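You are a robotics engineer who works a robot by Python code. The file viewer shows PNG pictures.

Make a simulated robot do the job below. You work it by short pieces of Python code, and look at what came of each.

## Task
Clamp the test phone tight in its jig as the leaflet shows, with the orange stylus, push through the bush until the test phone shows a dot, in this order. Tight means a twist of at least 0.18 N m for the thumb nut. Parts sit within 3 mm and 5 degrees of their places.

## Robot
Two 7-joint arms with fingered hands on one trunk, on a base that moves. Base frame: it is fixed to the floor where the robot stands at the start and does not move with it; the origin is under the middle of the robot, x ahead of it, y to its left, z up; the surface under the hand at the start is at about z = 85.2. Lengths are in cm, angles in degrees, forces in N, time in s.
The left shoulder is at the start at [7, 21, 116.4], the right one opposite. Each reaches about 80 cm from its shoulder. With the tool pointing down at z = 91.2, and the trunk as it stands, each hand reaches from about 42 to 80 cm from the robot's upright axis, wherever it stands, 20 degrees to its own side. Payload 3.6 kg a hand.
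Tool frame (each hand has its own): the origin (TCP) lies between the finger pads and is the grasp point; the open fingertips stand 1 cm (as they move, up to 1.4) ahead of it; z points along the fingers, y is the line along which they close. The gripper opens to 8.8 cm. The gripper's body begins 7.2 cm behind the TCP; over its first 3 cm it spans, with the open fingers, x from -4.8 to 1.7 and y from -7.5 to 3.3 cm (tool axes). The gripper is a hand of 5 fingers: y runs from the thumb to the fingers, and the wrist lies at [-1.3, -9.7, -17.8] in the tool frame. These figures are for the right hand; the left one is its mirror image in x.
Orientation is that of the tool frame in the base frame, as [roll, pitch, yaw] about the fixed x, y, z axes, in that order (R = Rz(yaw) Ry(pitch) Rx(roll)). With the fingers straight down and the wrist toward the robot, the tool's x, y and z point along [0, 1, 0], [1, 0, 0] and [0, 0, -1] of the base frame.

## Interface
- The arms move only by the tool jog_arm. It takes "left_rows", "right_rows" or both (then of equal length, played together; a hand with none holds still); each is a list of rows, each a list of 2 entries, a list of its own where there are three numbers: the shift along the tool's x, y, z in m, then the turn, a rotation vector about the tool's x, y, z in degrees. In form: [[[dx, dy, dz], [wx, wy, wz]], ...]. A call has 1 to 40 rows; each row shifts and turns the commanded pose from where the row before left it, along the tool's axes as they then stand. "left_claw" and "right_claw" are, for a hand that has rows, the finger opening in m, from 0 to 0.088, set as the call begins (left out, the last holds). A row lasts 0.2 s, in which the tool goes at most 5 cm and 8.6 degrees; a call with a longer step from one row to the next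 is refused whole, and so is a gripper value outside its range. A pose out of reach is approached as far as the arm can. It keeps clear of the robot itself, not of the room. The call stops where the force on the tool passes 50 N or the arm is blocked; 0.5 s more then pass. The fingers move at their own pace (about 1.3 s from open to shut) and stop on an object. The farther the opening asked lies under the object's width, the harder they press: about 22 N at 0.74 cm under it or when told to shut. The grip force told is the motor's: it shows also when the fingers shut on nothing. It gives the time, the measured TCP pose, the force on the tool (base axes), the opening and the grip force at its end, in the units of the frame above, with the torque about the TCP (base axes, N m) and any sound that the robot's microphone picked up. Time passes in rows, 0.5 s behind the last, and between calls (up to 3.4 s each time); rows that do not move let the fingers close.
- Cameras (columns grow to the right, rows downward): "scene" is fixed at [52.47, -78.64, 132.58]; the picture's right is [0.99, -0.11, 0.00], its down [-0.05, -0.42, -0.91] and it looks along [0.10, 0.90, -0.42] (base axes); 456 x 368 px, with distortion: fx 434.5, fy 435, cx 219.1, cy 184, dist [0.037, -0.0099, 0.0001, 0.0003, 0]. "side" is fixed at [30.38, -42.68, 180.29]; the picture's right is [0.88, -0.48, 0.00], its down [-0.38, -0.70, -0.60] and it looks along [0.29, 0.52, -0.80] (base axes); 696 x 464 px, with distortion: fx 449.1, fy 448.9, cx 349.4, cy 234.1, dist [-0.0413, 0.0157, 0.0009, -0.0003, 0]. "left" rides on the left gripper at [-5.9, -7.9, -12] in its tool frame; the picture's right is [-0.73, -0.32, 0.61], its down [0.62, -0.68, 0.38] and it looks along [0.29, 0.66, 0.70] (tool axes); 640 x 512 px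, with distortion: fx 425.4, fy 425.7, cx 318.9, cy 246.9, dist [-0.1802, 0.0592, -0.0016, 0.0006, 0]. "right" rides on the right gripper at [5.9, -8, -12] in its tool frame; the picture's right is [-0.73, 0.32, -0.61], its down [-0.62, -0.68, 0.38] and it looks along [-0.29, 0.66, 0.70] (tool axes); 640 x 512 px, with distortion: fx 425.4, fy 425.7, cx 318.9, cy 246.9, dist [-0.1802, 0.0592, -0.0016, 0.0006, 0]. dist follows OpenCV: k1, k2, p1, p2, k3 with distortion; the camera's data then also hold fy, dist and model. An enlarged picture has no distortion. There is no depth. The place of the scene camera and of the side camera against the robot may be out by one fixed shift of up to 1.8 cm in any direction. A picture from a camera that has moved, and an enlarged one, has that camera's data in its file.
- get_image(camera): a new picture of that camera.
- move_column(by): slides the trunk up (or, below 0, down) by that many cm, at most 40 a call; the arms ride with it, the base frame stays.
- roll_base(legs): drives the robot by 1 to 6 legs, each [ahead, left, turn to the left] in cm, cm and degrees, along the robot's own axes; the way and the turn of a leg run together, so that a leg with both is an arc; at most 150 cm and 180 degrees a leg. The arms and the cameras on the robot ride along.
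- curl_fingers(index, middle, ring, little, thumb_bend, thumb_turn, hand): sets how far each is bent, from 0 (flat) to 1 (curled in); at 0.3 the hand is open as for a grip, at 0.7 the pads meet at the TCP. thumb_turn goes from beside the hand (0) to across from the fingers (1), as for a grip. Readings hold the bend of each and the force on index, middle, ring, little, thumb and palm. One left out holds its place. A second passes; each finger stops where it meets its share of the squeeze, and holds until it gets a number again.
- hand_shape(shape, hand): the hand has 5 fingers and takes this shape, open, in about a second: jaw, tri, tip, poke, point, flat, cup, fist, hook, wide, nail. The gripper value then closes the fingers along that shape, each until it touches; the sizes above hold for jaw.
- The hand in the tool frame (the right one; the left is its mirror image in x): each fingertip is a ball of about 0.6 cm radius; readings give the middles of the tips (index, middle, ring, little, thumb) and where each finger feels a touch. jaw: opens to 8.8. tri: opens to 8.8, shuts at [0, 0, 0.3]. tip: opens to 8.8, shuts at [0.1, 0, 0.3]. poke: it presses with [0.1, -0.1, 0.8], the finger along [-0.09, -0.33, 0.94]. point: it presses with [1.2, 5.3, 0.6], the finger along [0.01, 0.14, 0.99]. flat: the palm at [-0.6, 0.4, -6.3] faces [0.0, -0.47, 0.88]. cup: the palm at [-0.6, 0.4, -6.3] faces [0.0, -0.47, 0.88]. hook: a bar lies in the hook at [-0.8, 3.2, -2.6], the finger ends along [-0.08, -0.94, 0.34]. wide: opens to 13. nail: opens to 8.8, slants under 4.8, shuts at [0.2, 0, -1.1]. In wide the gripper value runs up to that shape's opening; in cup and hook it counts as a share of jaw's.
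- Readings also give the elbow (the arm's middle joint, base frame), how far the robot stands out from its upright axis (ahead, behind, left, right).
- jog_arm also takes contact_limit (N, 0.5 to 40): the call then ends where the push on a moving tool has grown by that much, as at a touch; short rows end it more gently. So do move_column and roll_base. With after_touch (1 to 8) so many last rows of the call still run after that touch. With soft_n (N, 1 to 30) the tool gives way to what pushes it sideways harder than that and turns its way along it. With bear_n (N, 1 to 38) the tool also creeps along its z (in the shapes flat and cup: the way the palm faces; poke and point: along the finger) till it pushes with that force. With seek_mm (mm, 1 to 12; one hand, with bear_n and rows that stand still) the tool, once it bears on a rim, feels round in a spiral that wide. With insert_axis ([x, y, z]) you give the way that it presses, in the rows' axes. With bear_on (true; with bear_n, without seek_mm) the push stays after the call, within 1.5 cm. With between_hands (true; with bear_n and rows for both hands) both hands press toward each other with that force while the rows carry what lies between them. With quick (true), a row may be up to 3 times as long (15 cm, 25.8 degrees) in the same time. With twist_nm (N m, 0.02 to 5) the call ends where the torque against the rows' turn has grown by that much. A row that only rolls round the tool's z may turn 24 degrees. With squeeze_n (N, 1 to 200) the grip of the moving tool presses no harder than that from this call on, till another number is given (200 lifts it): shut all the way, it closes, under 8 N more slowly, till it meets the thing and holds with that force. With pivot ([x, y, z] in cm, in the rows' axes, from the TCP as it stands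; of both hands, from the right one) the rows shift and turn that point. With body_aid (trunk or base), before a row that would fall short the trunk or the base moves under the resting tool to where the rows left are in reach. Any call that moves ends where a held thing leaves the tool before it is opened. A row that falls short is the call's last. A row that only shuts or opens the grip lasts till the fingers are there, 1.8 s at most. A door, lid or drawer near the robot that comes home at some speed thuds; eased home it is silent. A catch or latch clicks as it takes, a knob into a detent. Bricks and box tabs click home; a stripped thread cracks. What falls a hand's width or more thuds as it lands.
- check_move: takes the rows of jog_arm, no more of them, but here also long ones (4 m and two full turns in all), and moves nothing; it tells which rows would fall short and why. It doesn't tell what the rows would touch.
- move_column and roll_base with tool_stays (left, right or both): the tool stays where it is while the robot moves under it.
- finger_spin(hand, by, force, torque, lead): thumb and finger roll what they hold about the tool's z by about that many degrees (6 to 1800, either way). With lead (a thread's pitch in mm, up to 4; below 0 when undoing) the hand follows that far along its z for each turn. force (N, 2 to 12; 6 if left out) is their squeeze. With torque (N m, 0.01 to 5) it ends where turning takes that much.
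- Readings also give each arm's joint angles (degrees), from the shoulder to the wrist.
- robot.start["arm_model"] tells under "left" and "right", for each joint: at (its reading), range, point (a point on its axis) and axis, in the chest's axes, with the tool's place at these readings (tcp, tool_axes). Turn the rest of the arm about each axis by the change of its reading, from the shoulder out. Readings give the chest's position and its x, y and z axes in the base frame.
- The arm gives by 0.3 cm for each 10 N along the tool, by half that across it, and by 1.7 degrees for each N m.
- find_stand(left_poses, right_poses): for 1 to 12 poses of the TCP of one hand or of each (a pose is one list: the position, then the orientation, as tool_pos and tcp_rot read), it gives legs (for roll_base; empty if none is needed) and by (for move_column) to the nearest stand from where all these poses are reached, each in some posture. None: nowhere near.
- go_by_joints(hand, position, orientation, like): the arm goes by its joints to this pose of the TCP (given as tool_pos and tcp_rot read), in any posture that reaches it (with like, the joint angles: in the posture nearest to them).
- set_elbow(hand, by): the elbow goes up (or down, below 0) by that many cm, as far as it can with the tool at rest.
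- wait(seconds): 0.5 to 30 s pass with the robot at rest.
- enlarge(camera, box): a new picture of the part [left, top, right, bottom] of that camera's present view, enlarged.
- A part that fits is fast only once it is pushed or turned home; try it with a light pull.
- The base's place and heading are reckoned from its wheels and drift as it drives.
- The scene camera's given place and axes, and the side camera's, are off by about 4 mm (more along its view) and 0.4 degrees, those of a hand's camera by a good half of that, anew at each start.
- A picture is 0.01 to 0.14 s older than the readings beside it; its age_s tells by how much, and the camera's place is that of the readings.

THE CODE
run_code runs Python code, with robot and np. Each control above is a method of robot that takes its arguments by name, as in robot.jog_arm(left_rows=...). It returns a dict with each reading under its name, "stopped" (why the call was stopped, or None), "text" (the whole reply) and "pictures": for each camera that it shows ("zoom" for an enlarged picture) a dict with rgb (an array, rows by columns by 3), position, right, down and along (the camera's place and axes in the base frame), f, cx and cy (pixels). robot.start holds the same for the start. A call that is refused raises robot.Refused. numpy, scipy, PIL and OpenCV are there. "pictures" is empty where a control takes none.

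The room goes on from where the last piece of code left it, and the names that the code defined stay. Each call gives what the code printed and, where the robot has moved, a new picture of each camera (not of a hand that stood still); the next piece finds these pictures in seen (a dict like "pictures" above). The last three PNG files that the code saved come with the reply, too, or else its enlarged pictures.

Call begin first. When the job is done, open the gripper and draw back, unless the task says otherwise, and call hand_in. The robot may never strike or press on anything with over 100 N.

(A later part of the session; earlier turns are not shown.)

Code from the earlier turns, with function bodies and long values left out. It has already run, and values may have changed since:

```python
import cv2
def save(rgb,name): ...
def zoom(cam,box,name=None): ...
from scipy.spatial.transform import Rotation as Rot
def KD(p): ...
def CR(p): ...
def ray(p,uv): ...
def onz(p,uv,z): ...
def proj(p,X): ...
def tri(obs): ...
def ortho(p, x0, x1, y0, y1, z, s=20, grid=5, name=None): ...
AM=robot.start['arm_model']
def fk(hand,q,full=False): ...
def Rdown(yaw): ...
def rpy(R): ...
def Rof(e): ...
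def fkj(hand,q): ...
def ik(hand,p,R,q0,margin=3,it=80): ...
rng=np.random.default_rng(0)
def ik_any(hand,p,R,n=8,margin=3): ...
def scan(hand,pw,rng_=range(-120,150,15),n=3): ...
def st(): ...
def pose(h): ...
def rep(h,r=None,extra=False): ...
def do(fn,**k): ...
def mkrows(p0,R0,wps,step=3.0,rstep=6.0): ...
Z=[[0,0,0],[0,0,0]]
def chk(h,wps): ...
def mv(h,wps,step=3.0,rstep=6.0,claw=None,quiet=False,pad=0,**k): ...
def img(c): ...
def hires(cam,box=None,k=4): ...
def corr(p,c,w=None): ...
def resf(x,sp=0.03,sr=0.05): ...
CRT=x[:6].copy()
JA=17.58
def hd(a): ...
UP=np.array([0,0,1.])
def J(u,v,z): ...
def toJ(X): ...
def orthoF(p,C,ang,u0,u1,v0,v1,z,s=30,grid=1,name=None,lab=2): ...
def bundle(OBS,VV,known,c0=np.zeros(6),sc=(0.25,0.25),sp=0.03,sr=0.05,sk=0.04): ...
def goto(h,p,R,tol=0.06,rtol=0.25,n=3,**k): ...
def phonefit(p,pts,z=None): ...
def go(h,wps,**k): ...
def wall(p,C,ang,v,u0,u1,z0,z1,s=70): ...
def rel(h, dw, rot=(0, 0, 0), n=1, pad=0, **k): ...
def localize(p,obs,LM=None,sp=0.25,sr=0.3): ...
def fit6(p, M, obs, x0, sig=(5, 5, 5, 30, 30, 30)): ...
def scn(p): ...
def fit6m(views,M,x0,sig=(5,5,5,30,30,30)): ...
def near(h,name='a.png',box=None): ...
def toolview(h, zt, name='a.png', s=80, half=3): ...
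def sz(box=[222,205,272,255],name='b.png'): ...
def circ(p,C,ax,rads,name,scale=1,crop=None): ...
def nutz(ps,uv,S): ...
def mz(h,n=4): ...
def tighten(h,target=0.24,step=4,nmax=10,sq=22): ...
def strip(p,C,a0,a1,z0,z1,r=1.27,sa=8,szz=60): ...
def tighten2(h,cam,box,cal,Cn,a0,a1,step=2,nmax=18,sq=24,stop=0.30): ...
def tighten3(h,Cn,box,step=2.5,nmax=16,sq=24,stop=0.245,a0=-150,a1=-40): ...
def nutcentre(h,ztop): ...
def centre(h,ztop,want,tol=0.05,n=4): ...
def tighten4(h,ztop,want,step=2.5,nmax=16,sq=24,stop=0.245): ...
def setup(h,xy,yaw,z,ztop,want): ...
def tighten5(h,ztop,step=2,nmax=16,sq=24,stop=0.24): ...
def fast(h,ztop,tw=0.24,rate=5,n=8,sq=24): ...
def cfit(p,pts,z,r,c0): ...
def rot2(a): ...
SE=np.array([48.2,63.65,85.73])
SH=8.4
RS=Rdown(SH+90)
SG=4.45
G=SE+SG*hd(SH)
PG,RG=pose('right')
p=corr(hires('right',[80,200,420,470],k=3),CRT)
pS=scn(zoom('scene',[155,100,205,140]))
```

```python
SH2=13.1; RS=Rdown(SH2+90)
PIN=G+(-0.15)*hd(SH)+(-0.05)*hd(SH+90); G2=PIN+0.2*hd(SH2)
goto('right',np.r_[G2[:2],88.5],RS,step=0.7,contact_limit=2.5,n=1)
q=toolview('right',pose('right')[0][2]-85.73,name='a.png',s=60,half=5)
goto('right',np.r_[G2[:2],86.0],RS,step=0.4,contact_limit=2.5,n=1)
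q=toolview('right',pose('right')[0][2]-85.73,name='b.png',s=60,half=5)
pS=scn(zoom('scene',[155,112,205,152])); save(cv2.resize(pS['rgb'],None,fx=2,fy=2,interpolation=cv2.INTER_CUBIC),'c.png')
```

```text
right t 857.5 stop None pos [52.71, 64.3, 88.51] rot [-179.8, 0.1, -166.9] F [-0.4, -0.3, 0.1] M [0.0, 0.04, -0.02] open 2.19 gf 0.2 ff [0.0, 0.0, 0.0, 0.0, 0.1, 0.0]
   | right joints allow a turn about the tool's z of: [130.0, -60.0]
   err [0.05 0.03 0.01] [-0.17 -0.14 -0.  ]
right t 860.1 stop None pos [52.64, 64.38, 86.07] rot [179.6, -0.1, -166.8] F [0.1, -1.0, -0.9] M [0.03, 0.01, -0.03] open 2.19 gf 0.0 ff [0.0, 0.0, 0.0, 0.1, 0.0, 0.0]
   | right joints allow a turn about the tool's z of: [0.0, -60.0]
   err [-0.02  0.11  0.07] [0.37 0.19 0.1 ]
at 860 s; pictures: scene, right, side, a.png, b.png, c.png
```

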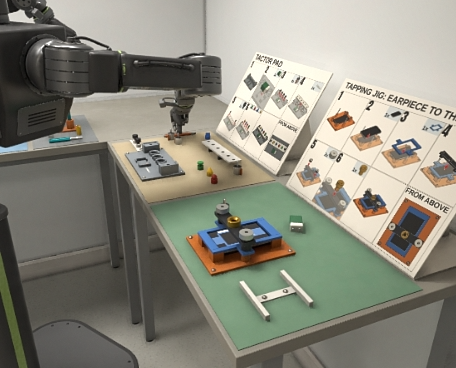

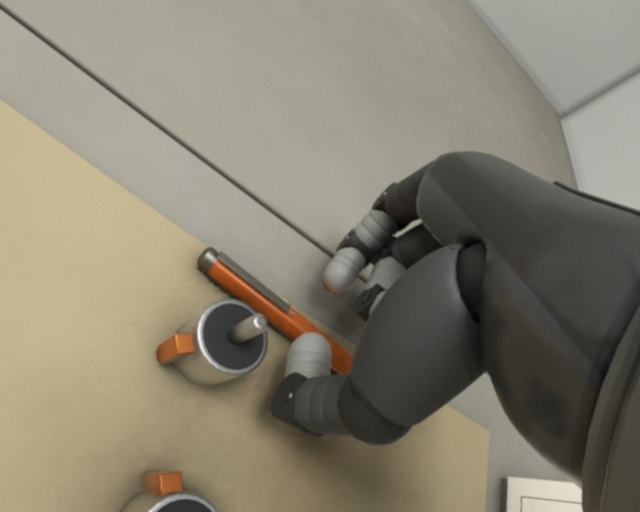

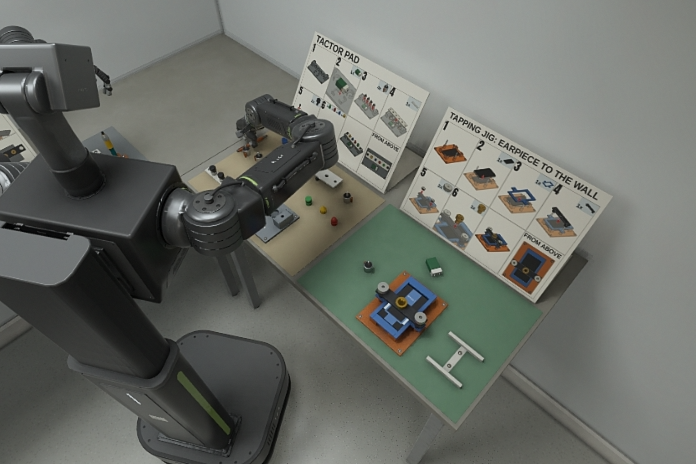

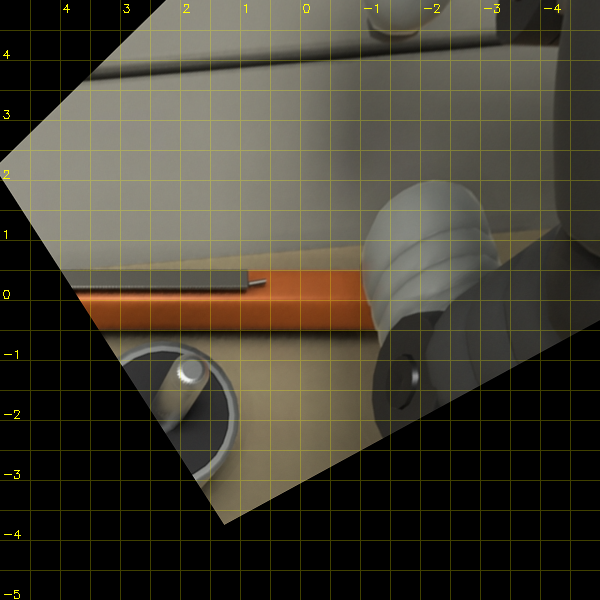

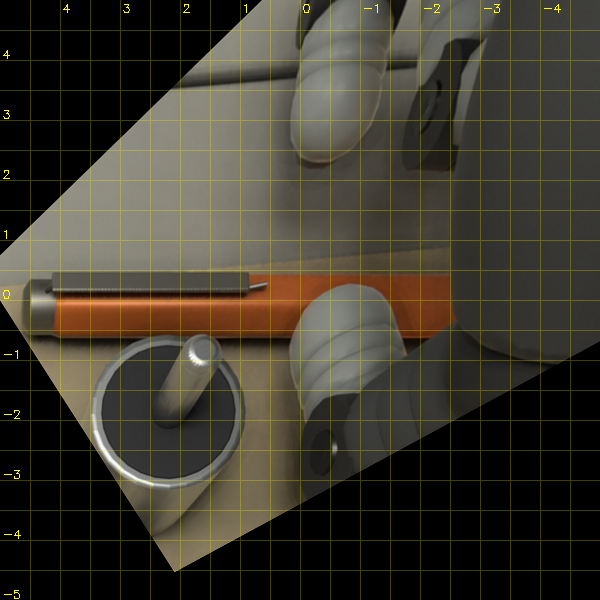

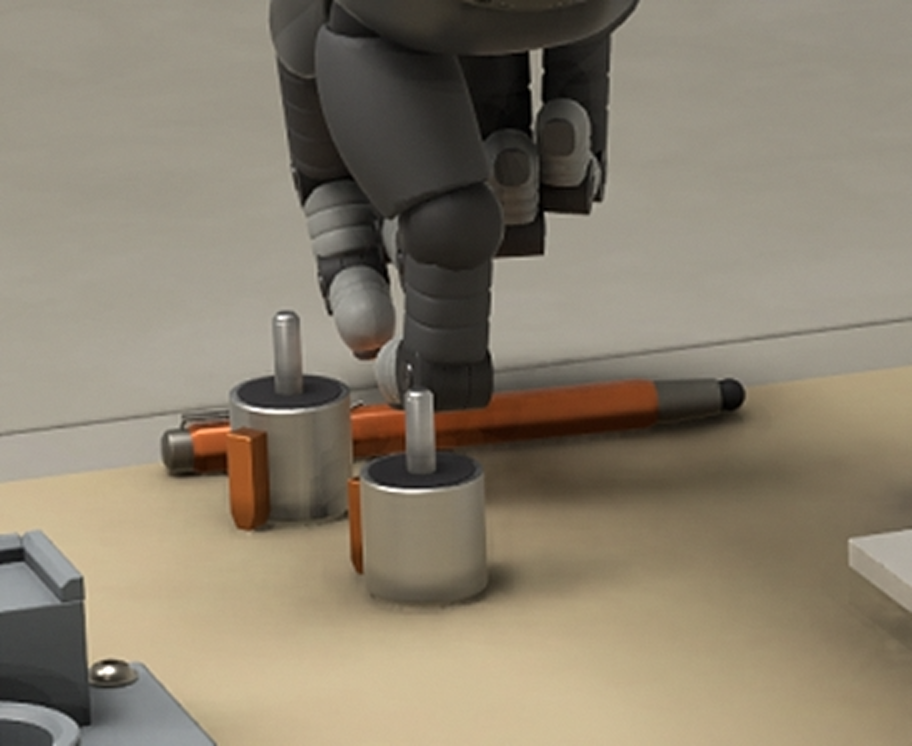

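```python
r=rel('right',-0.2*hd(SH2)-0.06*hd(SH2+90)+np.array([0,0,-0.8]),n=4,contact_limit=2.5)
r=rel('right',[0,0,-0.9],n=9,contact_limit=2.5)
do('jog_arm',right_rows=[Z]*3,bear_n=3); rep('right',extra=True)
q=toolview('right',pose('right')[0][2]-85.73,name='a.png',s=60,half=5)
do('jog_arm',right_rows=[Z]*6,right_claw=0.0,squeeze_n=6,bear_n=3); rep('right',extra=True)
PG,RG=pose('right')
q=toolview('right',pose('right')[0][2]-85.73,name='b.png',s=60,half=5)
pS=scn(zoom('scene',[155,112,205,152])); save(cv2.resize(pS['rgb'],None,fx=2,fy=2,interpolation=cv2.INTER_CUBIC),'c.png')
```

```text
right t 861.3 stop None pos [52.56, 64.3, 85.2] rot [179.6, 0.0, -166.8] F [-0.7, 0.5, -0.6] M [0.03, 0.01, -0.02] open 2.19 gf 0.0 ff [0.0, 0.0, 0.0, 0.0, 0.0, 0.1]
   | right joints allow a turn about the tool's z of: [0.0, -60.0]
right t 863.7 stop stopped in row 9 (right hand): the force on the tool changed by as much as was asked; the commanded pose now lies on the row's line, as far along as the tool got pos [52.5, 64.25, 84.65] rot [179.7, -0.1, -166.8] F [1.6, 0.6, 0.9] M [-0.06, 0.02, 0.0] open 2.19 gf 0.0 ff [0.1, 0.1, 0.1, 0.1, 1.4, 0.0]
   | right joints allow a turn about the tool's z of: [0.0, -60.0]
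   | stopped in row 9 (right hand): the force on the tool changed by as much as was asked; the commanded pose now lies on the row's line, as far along as the tool got
right t 864.7 stop None pos [52.47, 64.22, 84.66] rot [179.7, 0.0, -166.8] F [-0.7, -0.4, 4.3] M [-0.04, 0.0, 0.03] open 2.23 gf 0.1 ff [0.0, 0.0, 0.1, 0.0, 4.9, 0.0]
   | right joints allow a turn about the tool's z of: [0.0, -60.0]
   q [80.8, 25.9, -101.9, 76.8, 86.1, -35.3, -1.1] elbow [59.39, 26.99, 111.34] tips [[0.21, 1.66, -1.16], [-0.74, -0.31, -3.9], [-2.16, -0.69, -4.71], [-3.12, -0.74, -5.21], [0.21, -1.66, -1.21]]
right t 867.0 stop None pos [52.47, 64.28, 84.6] rot [179.6, -0.1, -166.8] F [0.6, 1.5, 1.1] M [-0.01, 0.03, -0.02] open 0.95 gf 5.7 ff [3.4, 0.1, 0.0, 0.1, 2.5, 0.1]
   | right joints allow a turn about the tool's z of: [0.0, -60.0]
   q [80.7, 25.9, -101.8, 76.8, 86.0, -35.3, -1.1] elbow [59.39, 26.99, 111.34] tips [[0.25, 1.3, -1.07], [-0.67, -0.33, -4.19], [-2.1, -0.6, -4.86], [-2.95, -0.73, -5.38], [0.15, -0.6, -1.26]]
at 867 s; pictures: scene, right, side, a.png, b.png, c.png
```

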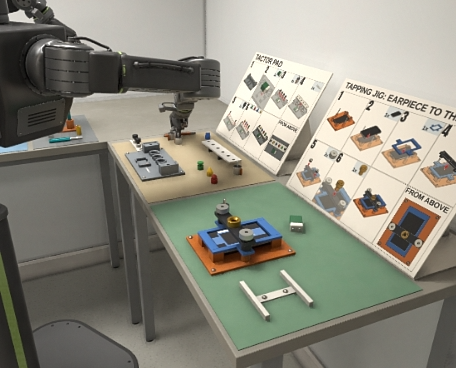

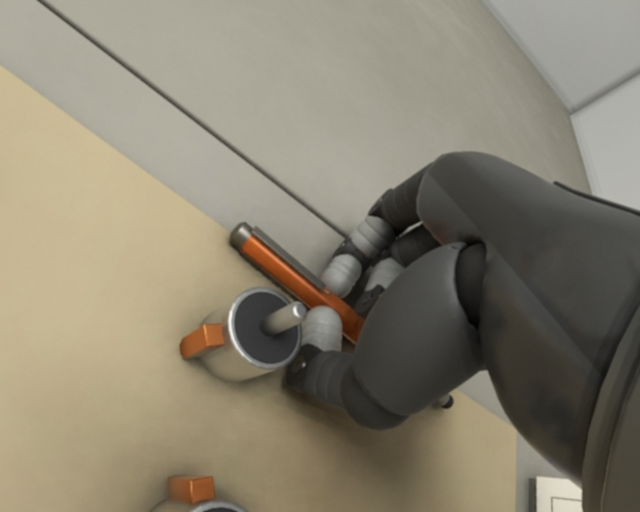

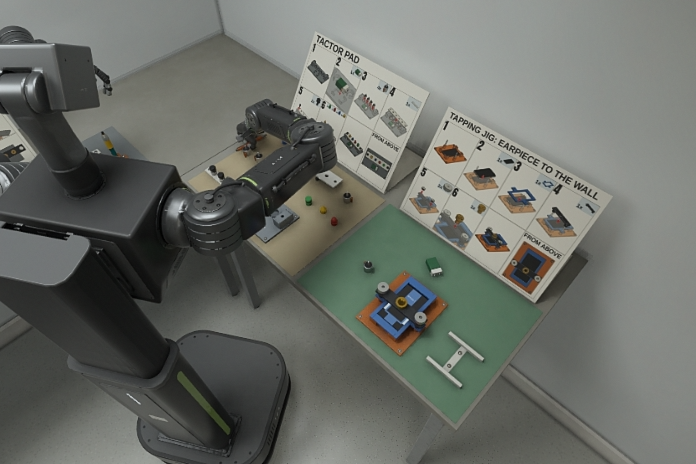

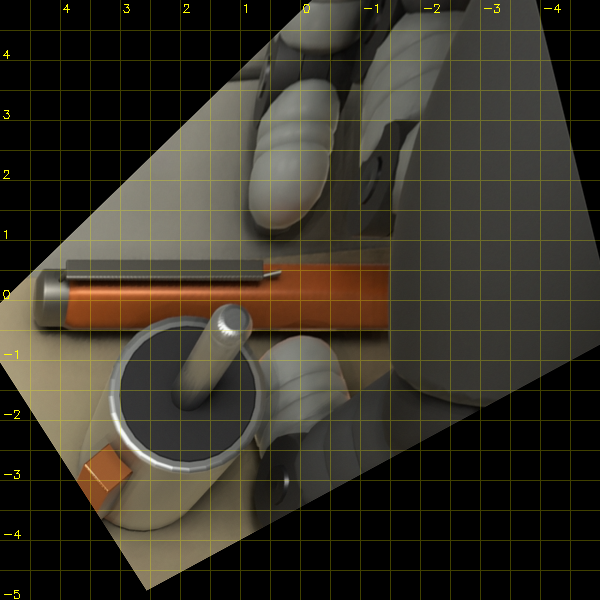

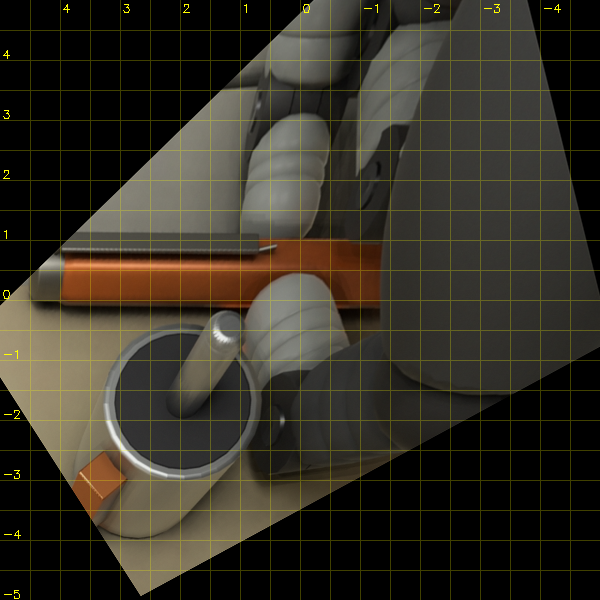

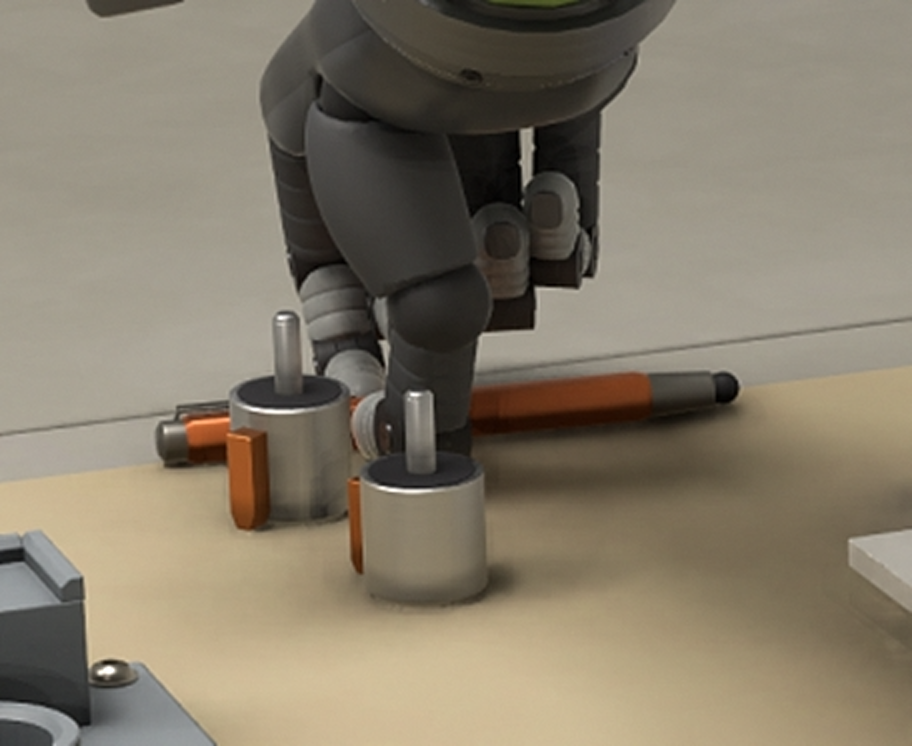

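```python
rel('right',[0,0,0.6],n=3,pad=3)
rep('right',extra=True)
q=toolview('right',-1.15,name='b.png',s=60,half=5)
pS=scn(zoom('scene',[155,112,205,152])); save(cv2.resize(pS['rgb'],None,fx=2,fy=2,interpolation=cv2.INTER_CUBIC),'c.png')
```

```text
right t 868.3 stop None pos [52.42, 64.21, 85.18] rot [179.6, 0.0, -166.8] F [-0.3, 0.7, -0.7] M [0.0, 0.0, 0.01] open 0.66 gf 6.4 ff [3.8, 0.0, 0.0, 0.0, 3.6, 0.1]
   | right joints allow a turn about the tool's z of: [0.0, -60.0]
right t 868.3 stop None pos [52.42, 64.21, 85.18] rot [179.6, 0.0, -166.8] F [-0.3, 0.7, -0.7] M [0.0, 0.0, 0.01] open 0.66 gf 6.4 ff [3.8, 0.0, 0.0, 0.0, 3.6, 0.1]
   | right joints allow a turn about the tool's z of: [0.0, -60.0]
   q [81.2, 26.3, -101.7, 77.7, 85.8, -35.8, -0.5] elbow [59.06, 26.87, 111.76] tips [[0.25, 1.15, -1.08], [-0.67, -0.27, -4.9], [-2.07, -0.4, -5.42], [-3.11, -0.43, -5.9], [0.15, -0.6, -1.26]]
at 868 s; pictures: scene, right, side, b.png, c.png
```

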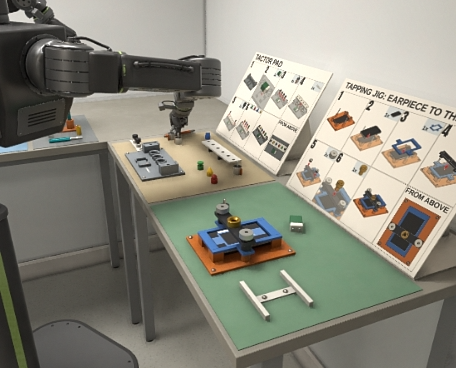

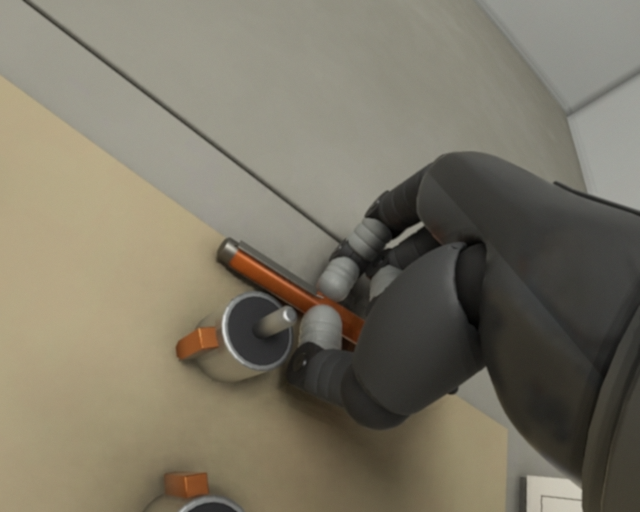

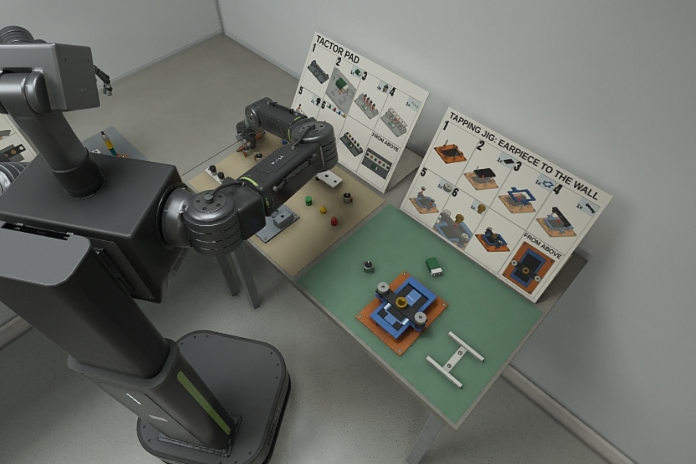

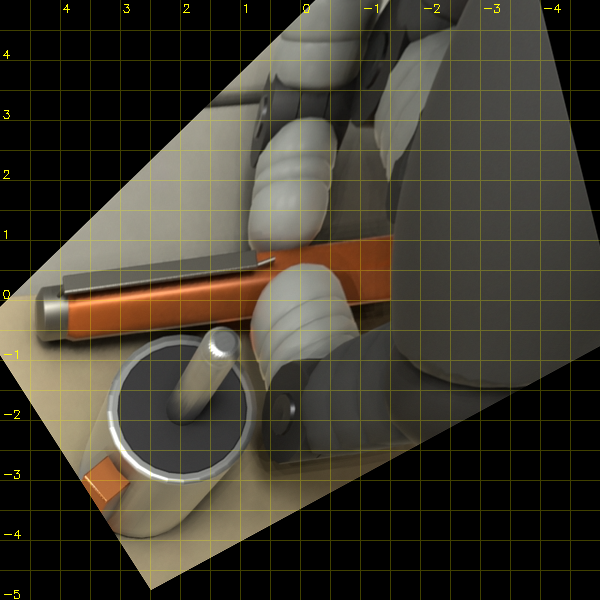

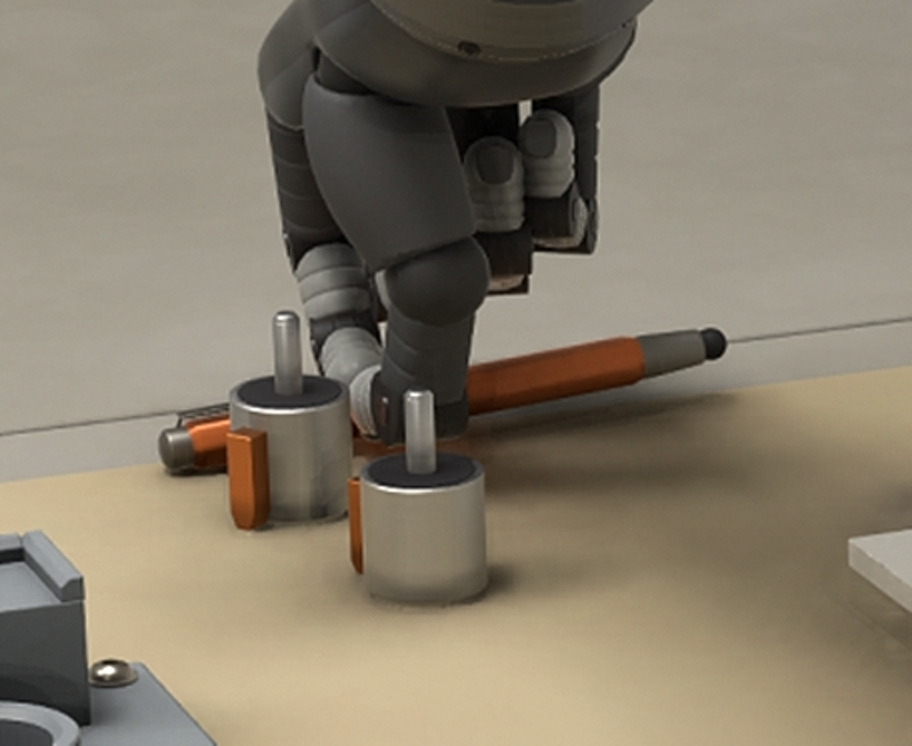

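```python
do('jog_arm',right_rows=[Z]*3,right_claw=0.0,squeeze_n=10); rep('right',extra=True)
rel('right',[0,0,1.0],n=3,pad=2)
rep('right',extra=True)
q=toolview('right',-1.15,name='a.png',s=60,half=5)
do('wait',seconds=5); rep('right',extra=True)
q=toolview('right',-1.15,name='b.png',s=60,half=5)
pS=scn(zoom('scene',[155,112,205,152])); save(cv2.resize(pS['rgb'],None,fx=2,fy=2,interpolation=cv2.INTER_CUBIC),'c.png')
```

```text
right t 869.0 stop None pos [52.41, 64.21, 85.17] rot [179.6, -0.1, -166.8] F [0.1, -0.1, -0.1] M [0.01, 0.02, 0.0] open 0.54 gf 10.6 ff [7.4, 0.1, 0.1, 0.0, 7.7, 0.0]
   | right joints allow a turn about the tool's z of: [0.0, -60.0]
   q [81.2, 26.3, -101.7, 77.7, 85.8, -35.8, -0.5] elbow [59.06, 26.87, 111.76] tips [[0.25, 1.15, -1.08], [-0.67, -0.27, -4.9], [-2.21, -0.4, -5.55], [-3.15, -0.33, -5.91], [0.15, -0.6, -1.26]]
right t 870.1 stop None pos [52.36, 64.35, 86.07] rot [179.6, -0.1, -166.8] F [-0.7, 0.4, -0.3] M [-0.02, -0.01, -0.03] open 0.51 gf 9.6 ff [7.3, 0.0, 0.0, 0.0, 7.6, 0.0]
   | right joints allow a turn about the tool's z of: [130.0, -60.0]
right t 870.1 stop None pos [52.36, 64.35, 86.07] rot [179.6, -0.1, -166.8] F [-0.7, 0.4, -0.3] M [-0.02, -0.01, -0.03] open 0.51 gf 9.6 ff [7.3, 0.0, 0.0, 0.0, 7.6, 0.0]
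   | right joints allow a turn about the tool's z of: [130.0, -60.0]
   q [82.1, 26.6, -101.2, 78.4, 86.0, -36.8, -0.2] elbow [59.24, 27.07, 112.07] tips [[0.24, 1.14, -1.0], [-0.67, -0.27, -4.9], [-2.21, -0.4, -5.55], [-3.15, -0.33, -5.91], [0.17, -0.58, -1.26]]
right t 875.1 stop None pos [52.37, 64.35, 86.06] rot [179.6, -0.1, -166.8] F [-0.1, 0.1, -0.1] M [0.02, -0.02, 0.01] open 0.5 gf 9.8 ff [7.3, 0.0, 0.0, 0.0, 7.4, 0.0]
   q [82.1, 26.6, -101.2, 78.4, 86.0, -36.8, -0.2] elbow [59.24, 27.07, 112.07] tips [[0.25, 1.14, -1.11], [-0.67, -0.27, -4.9], [-2.21, -0.4, -5.55], [-3.15, -0.33, -5.91], [0.15, -0.6, -1.22]]
at 875 s; pictures: scene, right, side, a.png, b.png, c.png
```

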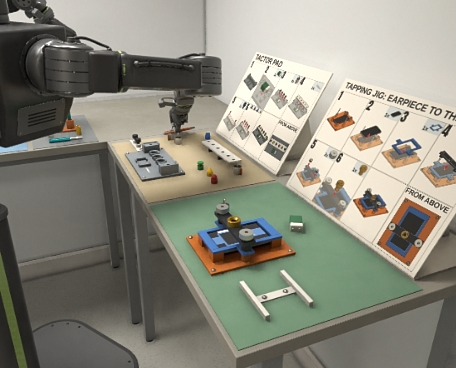

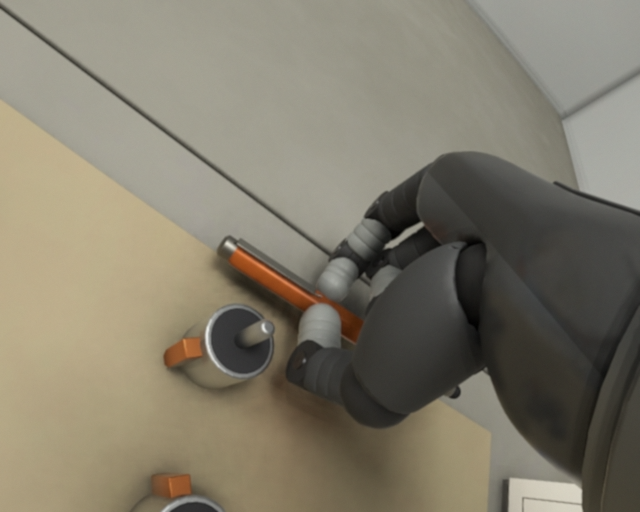

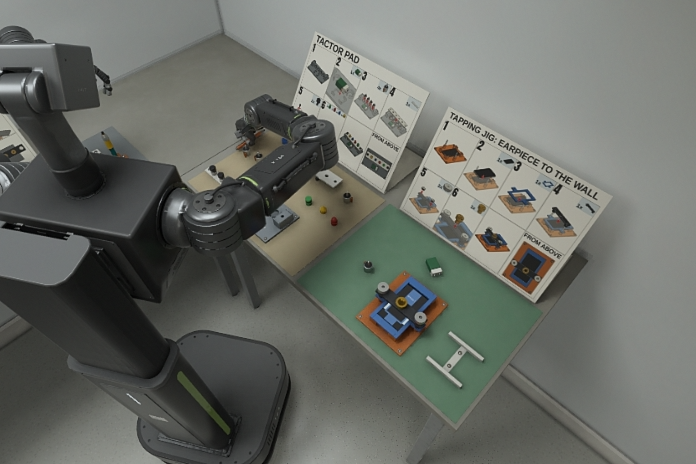

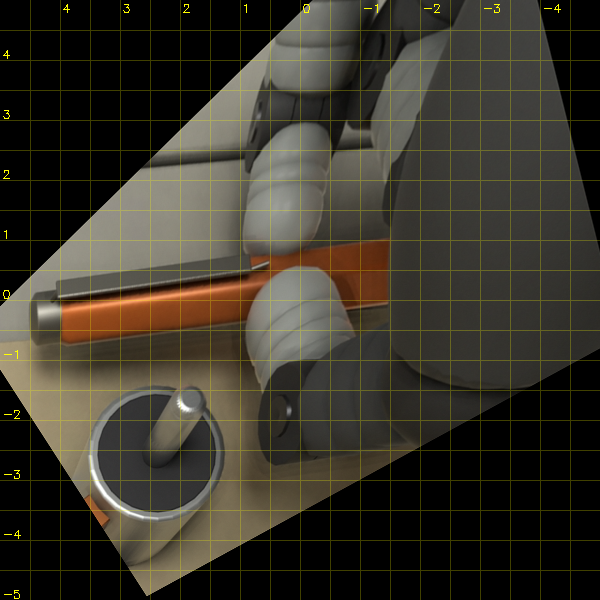

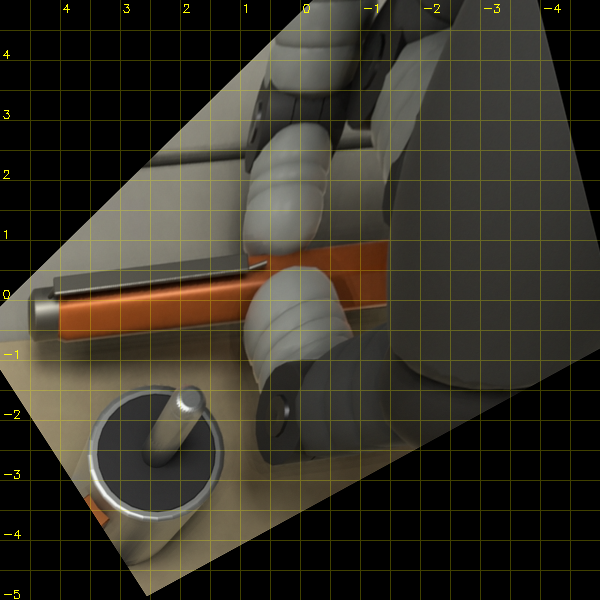

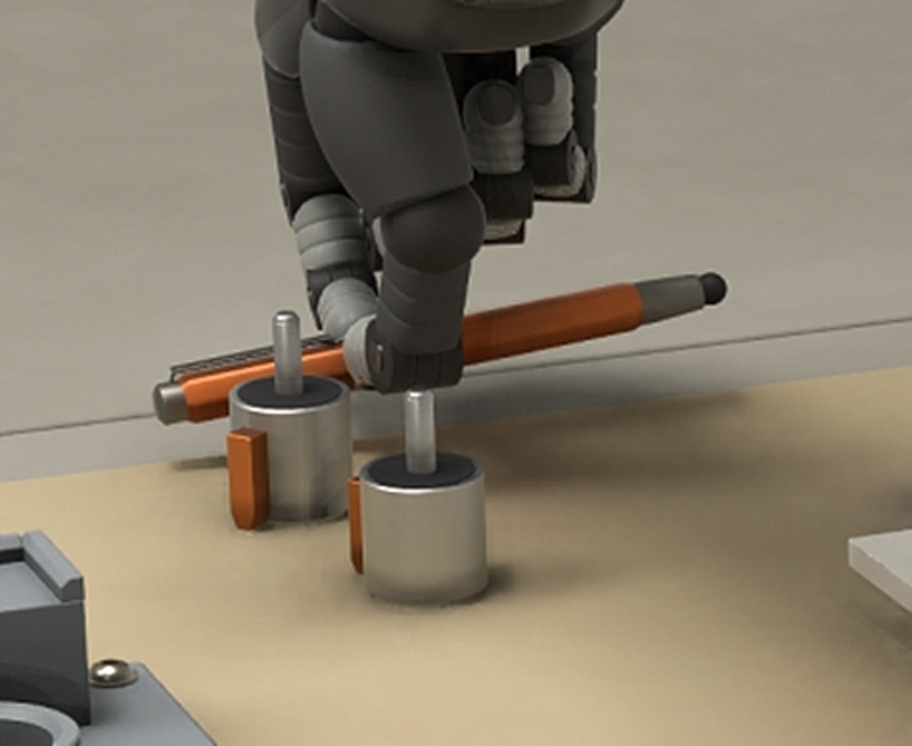

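```python
PG_,RG_=PG.copy(),RG.copy()
rel('right',[0,0,4],n=5)
rel('right',[0,0,9],n=6)
VH1=corr(hires('right',[180,200,500,440],k=3),CRT); save(VH1['rgb'],'a.png')
def Rside(psi,pitch=0):
    z=hd(psi); x=UP.astype(float); y=np.cross(z,x); R=np.c_[x,y,z]
    return R@Rot.from_euler('y',-pitch,degrees=True).as_matrix()   # pitch>0: fingers point down
q0=np.array(st()['right_joint angles'])
BTOP=J(-1.24,0.03,91.76)
def path_ik(base,wps,q,ch=116.3,n=8):
    Rz=rot2(base[2]); o=np.array([base[0],base[1],ch]); out=[]
    for (p0,R0),(p1,R1) in zip(wps[:-1],wps[1:]):
        for t in np.linspace(0,1,n)[1:]:
            R=Rot.from_rotvec(Rot.from_matrix(R1@R0.T).as_rotvec()*t).as_matrix()@R0
            q,e,Pj=ik('right',Rz.T@(p0+(p1-p0)*t-o),Rz.T@R,q)
        out.append((np.round(q),round(e,2),np.round(Rz@Pj[3]+o),np.round(Rz@Pj[5]+o)))
    return out
for base in [(13,0,0),(2,5,0),(0,12,0),(0,15,-10),(-3,5,10)]:
    for psi in (JA,35):
        w=[(np.array([60,0,104.]),Rdown(20)),(np.r_[BTOP[:2],104],Rside(psi)),(np.r_[BTOP[:2],94.6],Rside(psi))]
        o=path_ik(base,w,np.array([100,45,-100,100,70,-55,40.]))
        print(base,round(psi),*o[-1])
```

```text
right t 876.6 stop None pos [52.55, 64.34, 90.2] rot [179.6, -0.1, -166.8] F [-0.2, 0.3, 0.1] M [0.02, 0.02, -0.01] open 0.5 gf 9.6 ff [7.4, 0.1, 0.0, 0.1, 7.5, 0.0]
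   | right joints allow a turn about the tool's z of: [130.0, -60.0]
right t 878.4 stop None pos [52.47, 64.23, 99.31] rot [179.6, 0.0, -166.8] F [-0.1, -1.2, -0.7] M [-0.01, 0.04, 0.02] open 0.5 gf 9.8 ff [7.6, 0.0, 0.0, 0.0, 7.7, 0.0]
   | right joints allow a turn about the tool's z of: [120.0, -50.0]
(13, 0, 0) 18 [  2.   8. -43. 115. -73. -67. 157.] 0.0 [ 23. -23.  86.] [43. -4. 93.]
(13, 0, 0) 35 [ 17.  32. -59. 121. -54. -68. 169.] 0.01 [ 29. -35.  91.] [ 43. -10.  93.]
(2, 5, 0) 18 [ 25.  21. -49. 100. -53. -70. 169.] 0.0 [ 23. -25.  91.] [43. -4. 93.]
(2, 5, 0) 35 [ 22.  30. -45. 104. -46. -49. 169.] 0.01 [ 21. -30.  91.] [ 43. -10.  93.]
(0, 12, 0) 18 [ 22.  26. -40.  99. -50. -60. 169.] 0.02 [ 19. -21.  91.] [43. -4. 93.]
(0, 12, 0) 35 [ 19.  34. -35. 101. -42. -38. 169.] 0.01 [ 18. -25.  92.] [ 43. -10.  93.]
(0, 15, -10) 18 [ 29.  19. -45.  91. -50. -53. 169.] 0.02 [ 17. -18.  91.] [43. -4. 93.]
(0, 15, -10) 35 [ 26.  25. -38.  92. -40. -28. 163.] 0.01 [ 15. -21.  92.] [ 43. -10.  93.]
(-3, 5, 10) 18 [ 22.  25. -37.  98. -53. -67. 169.] 0.02 [ 22. -24.  91.] [43. -4. 93.]
(-3, 5, 10) 35 [ 17.  33. -32. 101. -45. -45. 169.] 0.01 [ 20. -28.  92.] [ 43. -10.  93.]
at 878 s; pictures: scene, right, side, a.png
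```

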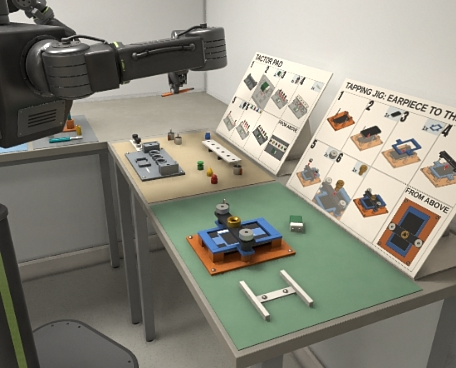

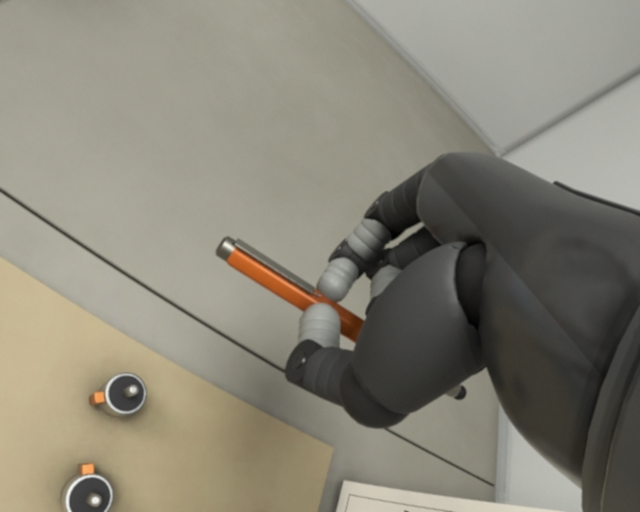

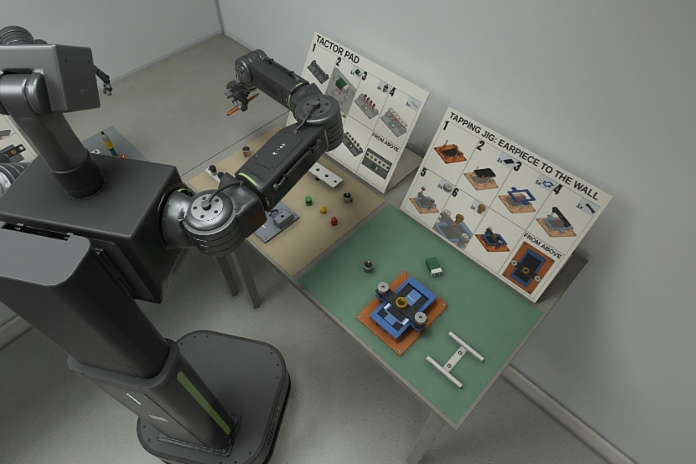

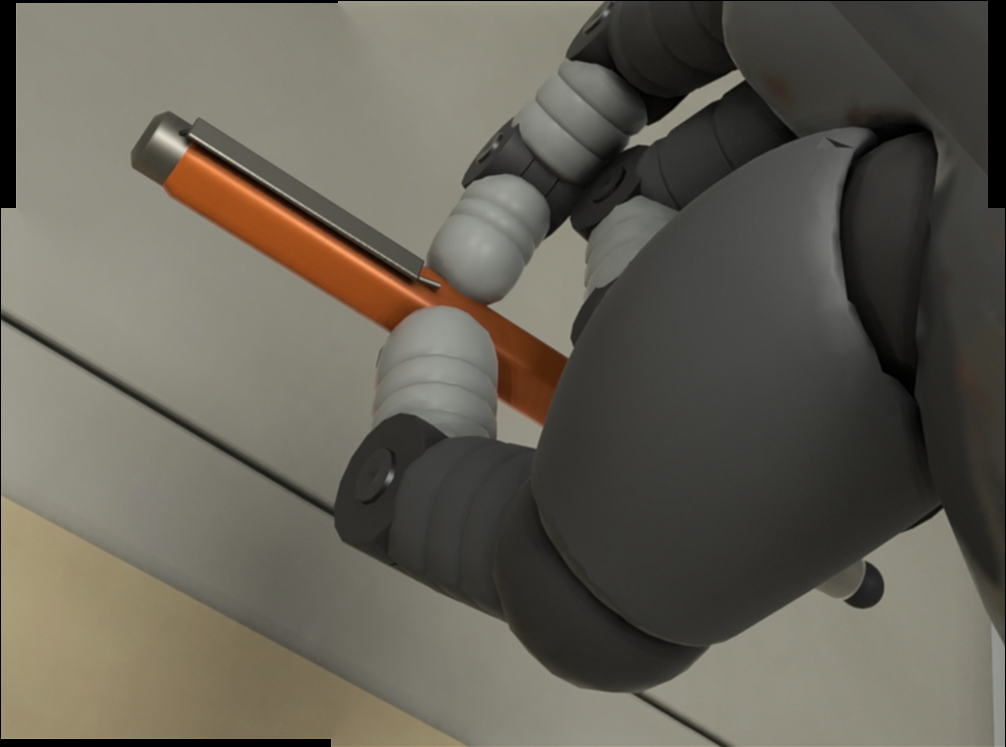

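```python
rg=np.array(AM['right']['range'])
def scan(base,p,R,ch=116.3,n=40):
    Rz=rot2(base[2]); o=np.array([base[0],base[1],ch]); res=[]
    for k in range(n):
        q0=np.array([rng.uniform(0,110),rng.uniform(10,70),rng.uniform(-120,-20),rng.uniform(60,120),0,0,0.])
        q0[4:]=[(-40,-50,150),(120,50,0),(60,-30,60),(150,40,-30)][k%4]
        q,e,Pj=ik('right',Rz.T@(p-o),Rz.T@R,q0,margin=0)
        if e<0.1: res.append((np.minimum(q-rg[:,0],rg[:,1]-q).min(),q,Rz@Pj[3]+o))
    return res
for base in [(13,0,0),(3,5,0),(0,12,0),(0,15,-10)]:
    res=scan(base,np.r_[BTOP[:2],94.6],Rside(25))
    for br in (-1,1):
        rr=sorted([r for r in res if np.sign(r[1][5])==br],key=lambda r:-r[0])[:2]
        for r_ in rr: print(base,br,round(r_[0]),np.round(r_[1]),np.round(r_[2]))
```

```text
(13, 0, 0) -1 18 [ -3.   9. -37. 118. -69. -55. 154.] [ 21. -24.  86.]
(13, 0, 0) -1 15 [  1.  14. -42. 118. -67. -61. 157.] [ 23. -26.  86.]
(13, 0, 0) 1 8 [ 11.  22. -54. 118. 118.  73. -17.] [ 27. -31.  88.]
(13, 0, 0) 1 6 [ 13.  23. -56. 118. 119.  75. -16.] [ 28. -31.  88.]
(3, 5, 0) -1 24 [  6.   1. -19. 105. -58. -37. 146.] [ 16. -16.  86.]
(3, 5, 0) -1 17 [ 11.  11. -29. 105. -57. -47. 155.] [ 18. -21.  87.]
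(3, 5, 0) 1 33 [ 11.  12. -30. 105. 124.  48. -24.] [ 18. -21.  87.]
(3, 5, 0) 1 23 [ 18.  22. -42. 105. 127.  58. -16.] [ 21. -26.  89.]
(0, 12, 0) -1 30 [ 10.   7. -12. 101. -47. -31. 142.] [ 15. -12.  87.]
(0, 12, 0) -1 27 [  9.   4.  -9. 101. -45. -29. 137.] [ 14. -11.  87.]
(0, 12, 0) 1 32 [ 17.  25. -31. 101. 132.  47. -16.] [ 17. -21.  90.]
(0, 12, 0) 1 30 [ 21.  30. -38. 101. 133.  51. -11.] [ 19. -23.  92.]
(0, 15, -10) -1 28 [ 17.   6. -21.  92. -45. -28. 144.] [ 14. -11.  88.]
(0, 15, -10) -1 26 [ 18.   8. -22.  92. -46. -30. 146.] [ 14. -12.  88.]
(0, 15, -10) 1 31 [ 23.  16. -33.  92. 133.  37. -21.] [ 15. -16.  90.]
(0, 15, -10) 1 31 [ 24.  18. -36.  92. 133.  39. -18.] [ 16. -17.  90.]
at 878 s; pictures: none, as the robot has not moved
```

```python
rel('right',[0,0,3],n=3)
r=do('roll_base',legs=[[-15.4,1.8,0],[0,0,-50.2]]); rep('right',extra=True); print(r['robot x, y, heading'],r['chest position'])
VH2=corr(hires('right',[180,200,500,440],k=3),CRT); save(VH2['rgb'],'a.png')
```

```text
right t 879.4 stop None pos [52.43, 64.32, 102.26] rot [179.6, 0.0, -166.8] F [0.3, 0.5, 0.5] M [0.0, 0.0, 0.0] open 0.5 gf 10.5 ff [7.6, 0.0, 0.0, 0.0, 7.7, 0.0]
   | right joints allow a turn about the tool's z of: [120.0, -50.0]
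right t 882.9 stop None pos [59.93, 6.49, 102.05] rot [179.7, -0.2, 142.9] F [-0.5, 0.2, -0.7] M [-0.01, -0.02, 0.03] open 0.52 gf 10.3 ff [7.7, 0.1, 0.0, 0.1, 7.6, 0.0]
   q [97.4, 29.3, -94.9, 83.6, 96.0, -52.1, 1.0] elbow [35.13, -23.94, 119.9] tips [[0.25, 1.14, -1.11], [-0.67, -0.27, -4.9], [-2.21, -0.4, -5.55], [-3.15, -0.33, -5.91], [0.3, -0.46, -1.17]]
[0.56, 9.84, -0.2] [0.84, 9.94, 116.51]
at 883 s; pictures: scene, right, left, side, a.png
```

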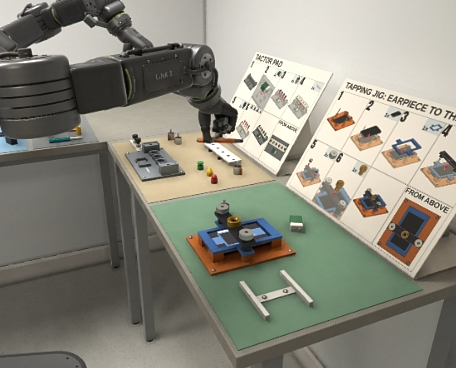

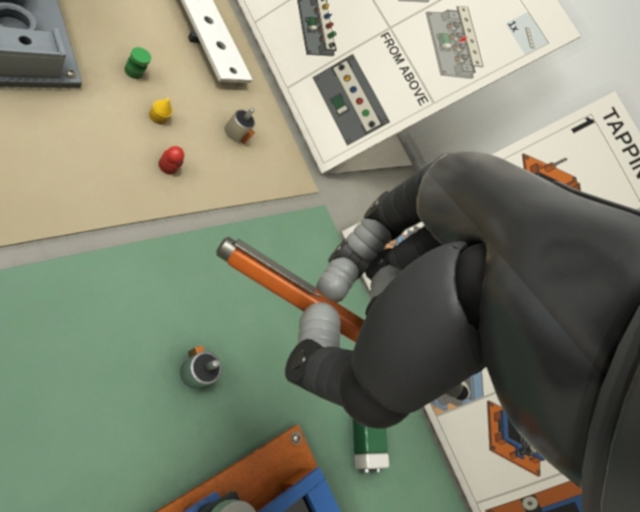

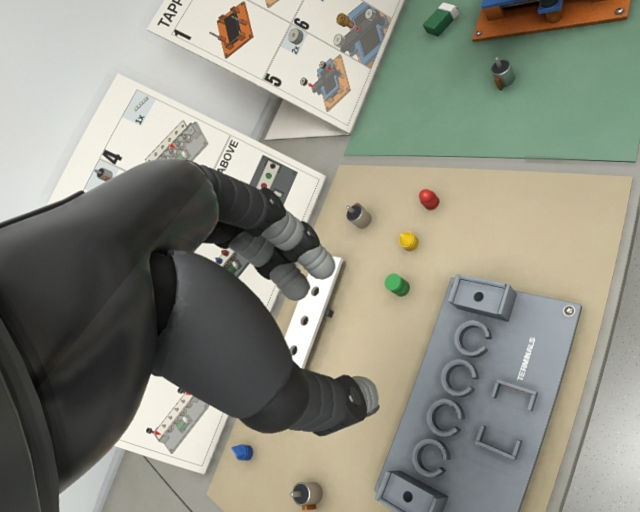

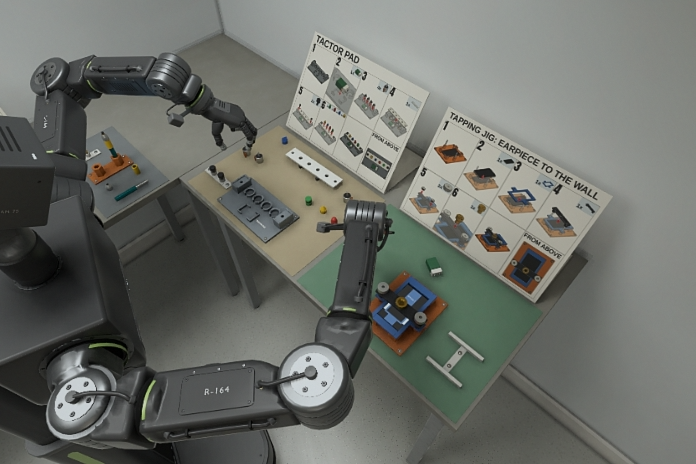

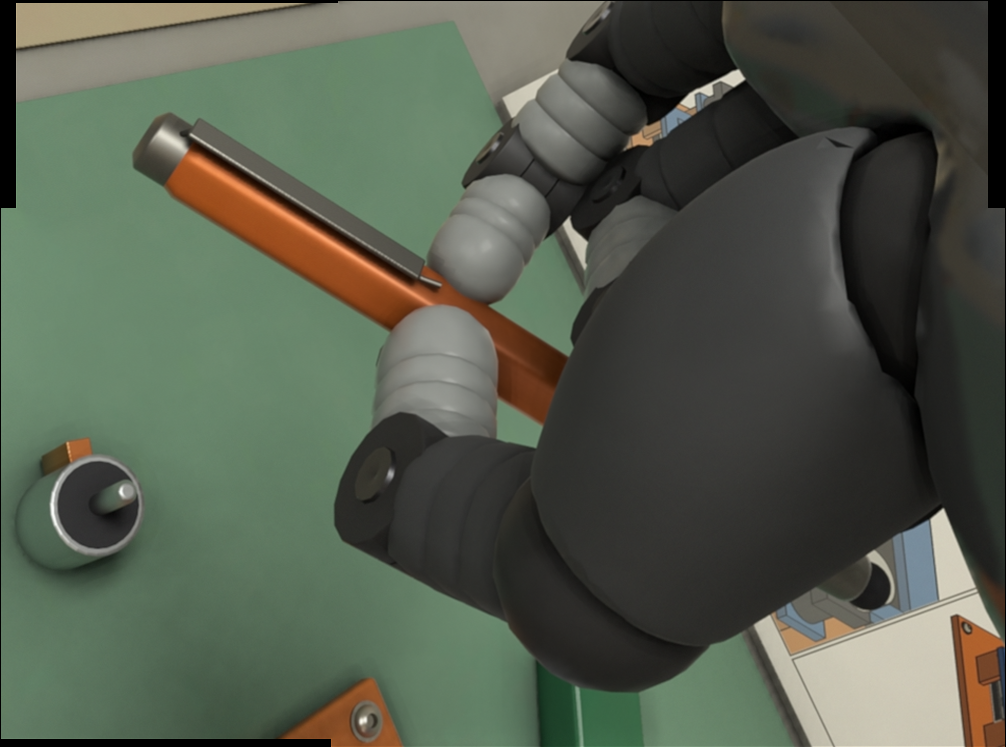

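```python
CH=np.array(st()['chest position']); RC=np.array(st()['chest axes']).T
qa=np.array(st()['right_joint angles'])
PT=np.r_[J(-3,1.5,0)[:2],106.]; RT=Rside(25)
qb,e,Pj=ik('right',RC.T@(PT-CH),RC.T@RT,np.array([35,30,-40,101,132,47,-16.])); print(np.round(qb),e)
for t in np.linspace(0,1,9):
    T,R_,Pj=fk('right',qa+(qb-qa)*t,True); T=RC@T+CH; R_=RC@R_
    print(np.round(T,1),'tip',np.round(T+R_@[-7,0.7,-1.5],1),'cam',np.round(T+R_@[5.9,-8,-12]),'wrist',np.round(RC@Pj[5]+CH),'elb',np.round(RC@Pj[3]+CH))
print(chk('right',[(PT,RT)]))
```

```text
[ 29.  31. -39. 119. 148.  68. -28.] 0.0018633708863608261
[ 59.8   6.5 102.2] tip [ 65.8   2.8 103.7] cam [ 50.   4. 114.] wrist [ 55.  -2. 120.] elb [ 35. -24. 120.]
[ 57.2  13.9 103.2] tip [ 63.5  10.5 103.5] cam [ 48.   6. 113.] wrist [ 53.  -1. 117.] elb [ 36. -24. 116.]
[ 55.3  18.6 106.6] tip [ 61.6  15.3 105.6] cam [ 46.   8. 113.] wrist [ 52.   0. 114.] elb [ 35. -24. 112.]
[ 54.9  19.9 110.9] tip [ 61.   16.7 108.6] cam [ 45.   8. 114.] wrist [ 50.   0. 112.] elb [ 34. -24. 108.]
[ 56.1  18.  114.6] tip [ 61.5  14.9 110.9] cam [ 45.   7. 115.] wrist [ 48.   0. 110.] elb [ 33. -24. 105.]
[ 58.2  13.6 116.2] tip [ 62.5  10.6 111.3] cam [ 45.   6. 115.] wrist [ 46.  -1. 109.] elb [ 31. -25. 102.]
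[ 60.4   7.4 115.2] tip [ 63.2   4.7 109.2] cam [ 45.   3. 115.] wrist [ 44.  -2. 107.] elb [ 28. -25.  99.]
[ 61.4   0.4 111.6] tip [ 62.4  -1.7 104.8] cam [ 46.  -0. 114.] wrist [ 42.  -3. 106.] elb [ 26. -25.  96.]
[ 60.6  -6.5 106. ] tip [59.5 -7.8 99. ] cam [ 46.  -4. 112.] wrist [ 40.  -5. 105.] elb [ 22. -26.  94.]
every row is in reach
right fingertips at the last pose, as now bent (base frame): [[60.1, -7.9, 106.4], [56.1, -8.3, 105.4], [55.5, -8.4, 103.9], [55.1, -8.5, 103.0], [59.3, -6.5, 106.4]]
{'stopped': None, 'text': 'every row is in reach\nright fingertips at the last pose, as now bent (base frame): [[60.1, -7.9, 106.4], [56.1, -8.3, 105.4], [55.5, -8.4, 103.9], [55.1, -8.5, 103.0], [59.3, -6.5, 106.4]]', 'every row is in reach': '', 'right fingertips at the last pose, as now bent (base frame)': [[60.1, -7.9, 106.4], [56.1, -8.3, 105.4], [55.5, -8.4, 103.9], [55.1, -8.5, 103.0], [59.3, -6.5, 106.4]], 'pictures': {}}
at 883 s; pictures: scene, side
```

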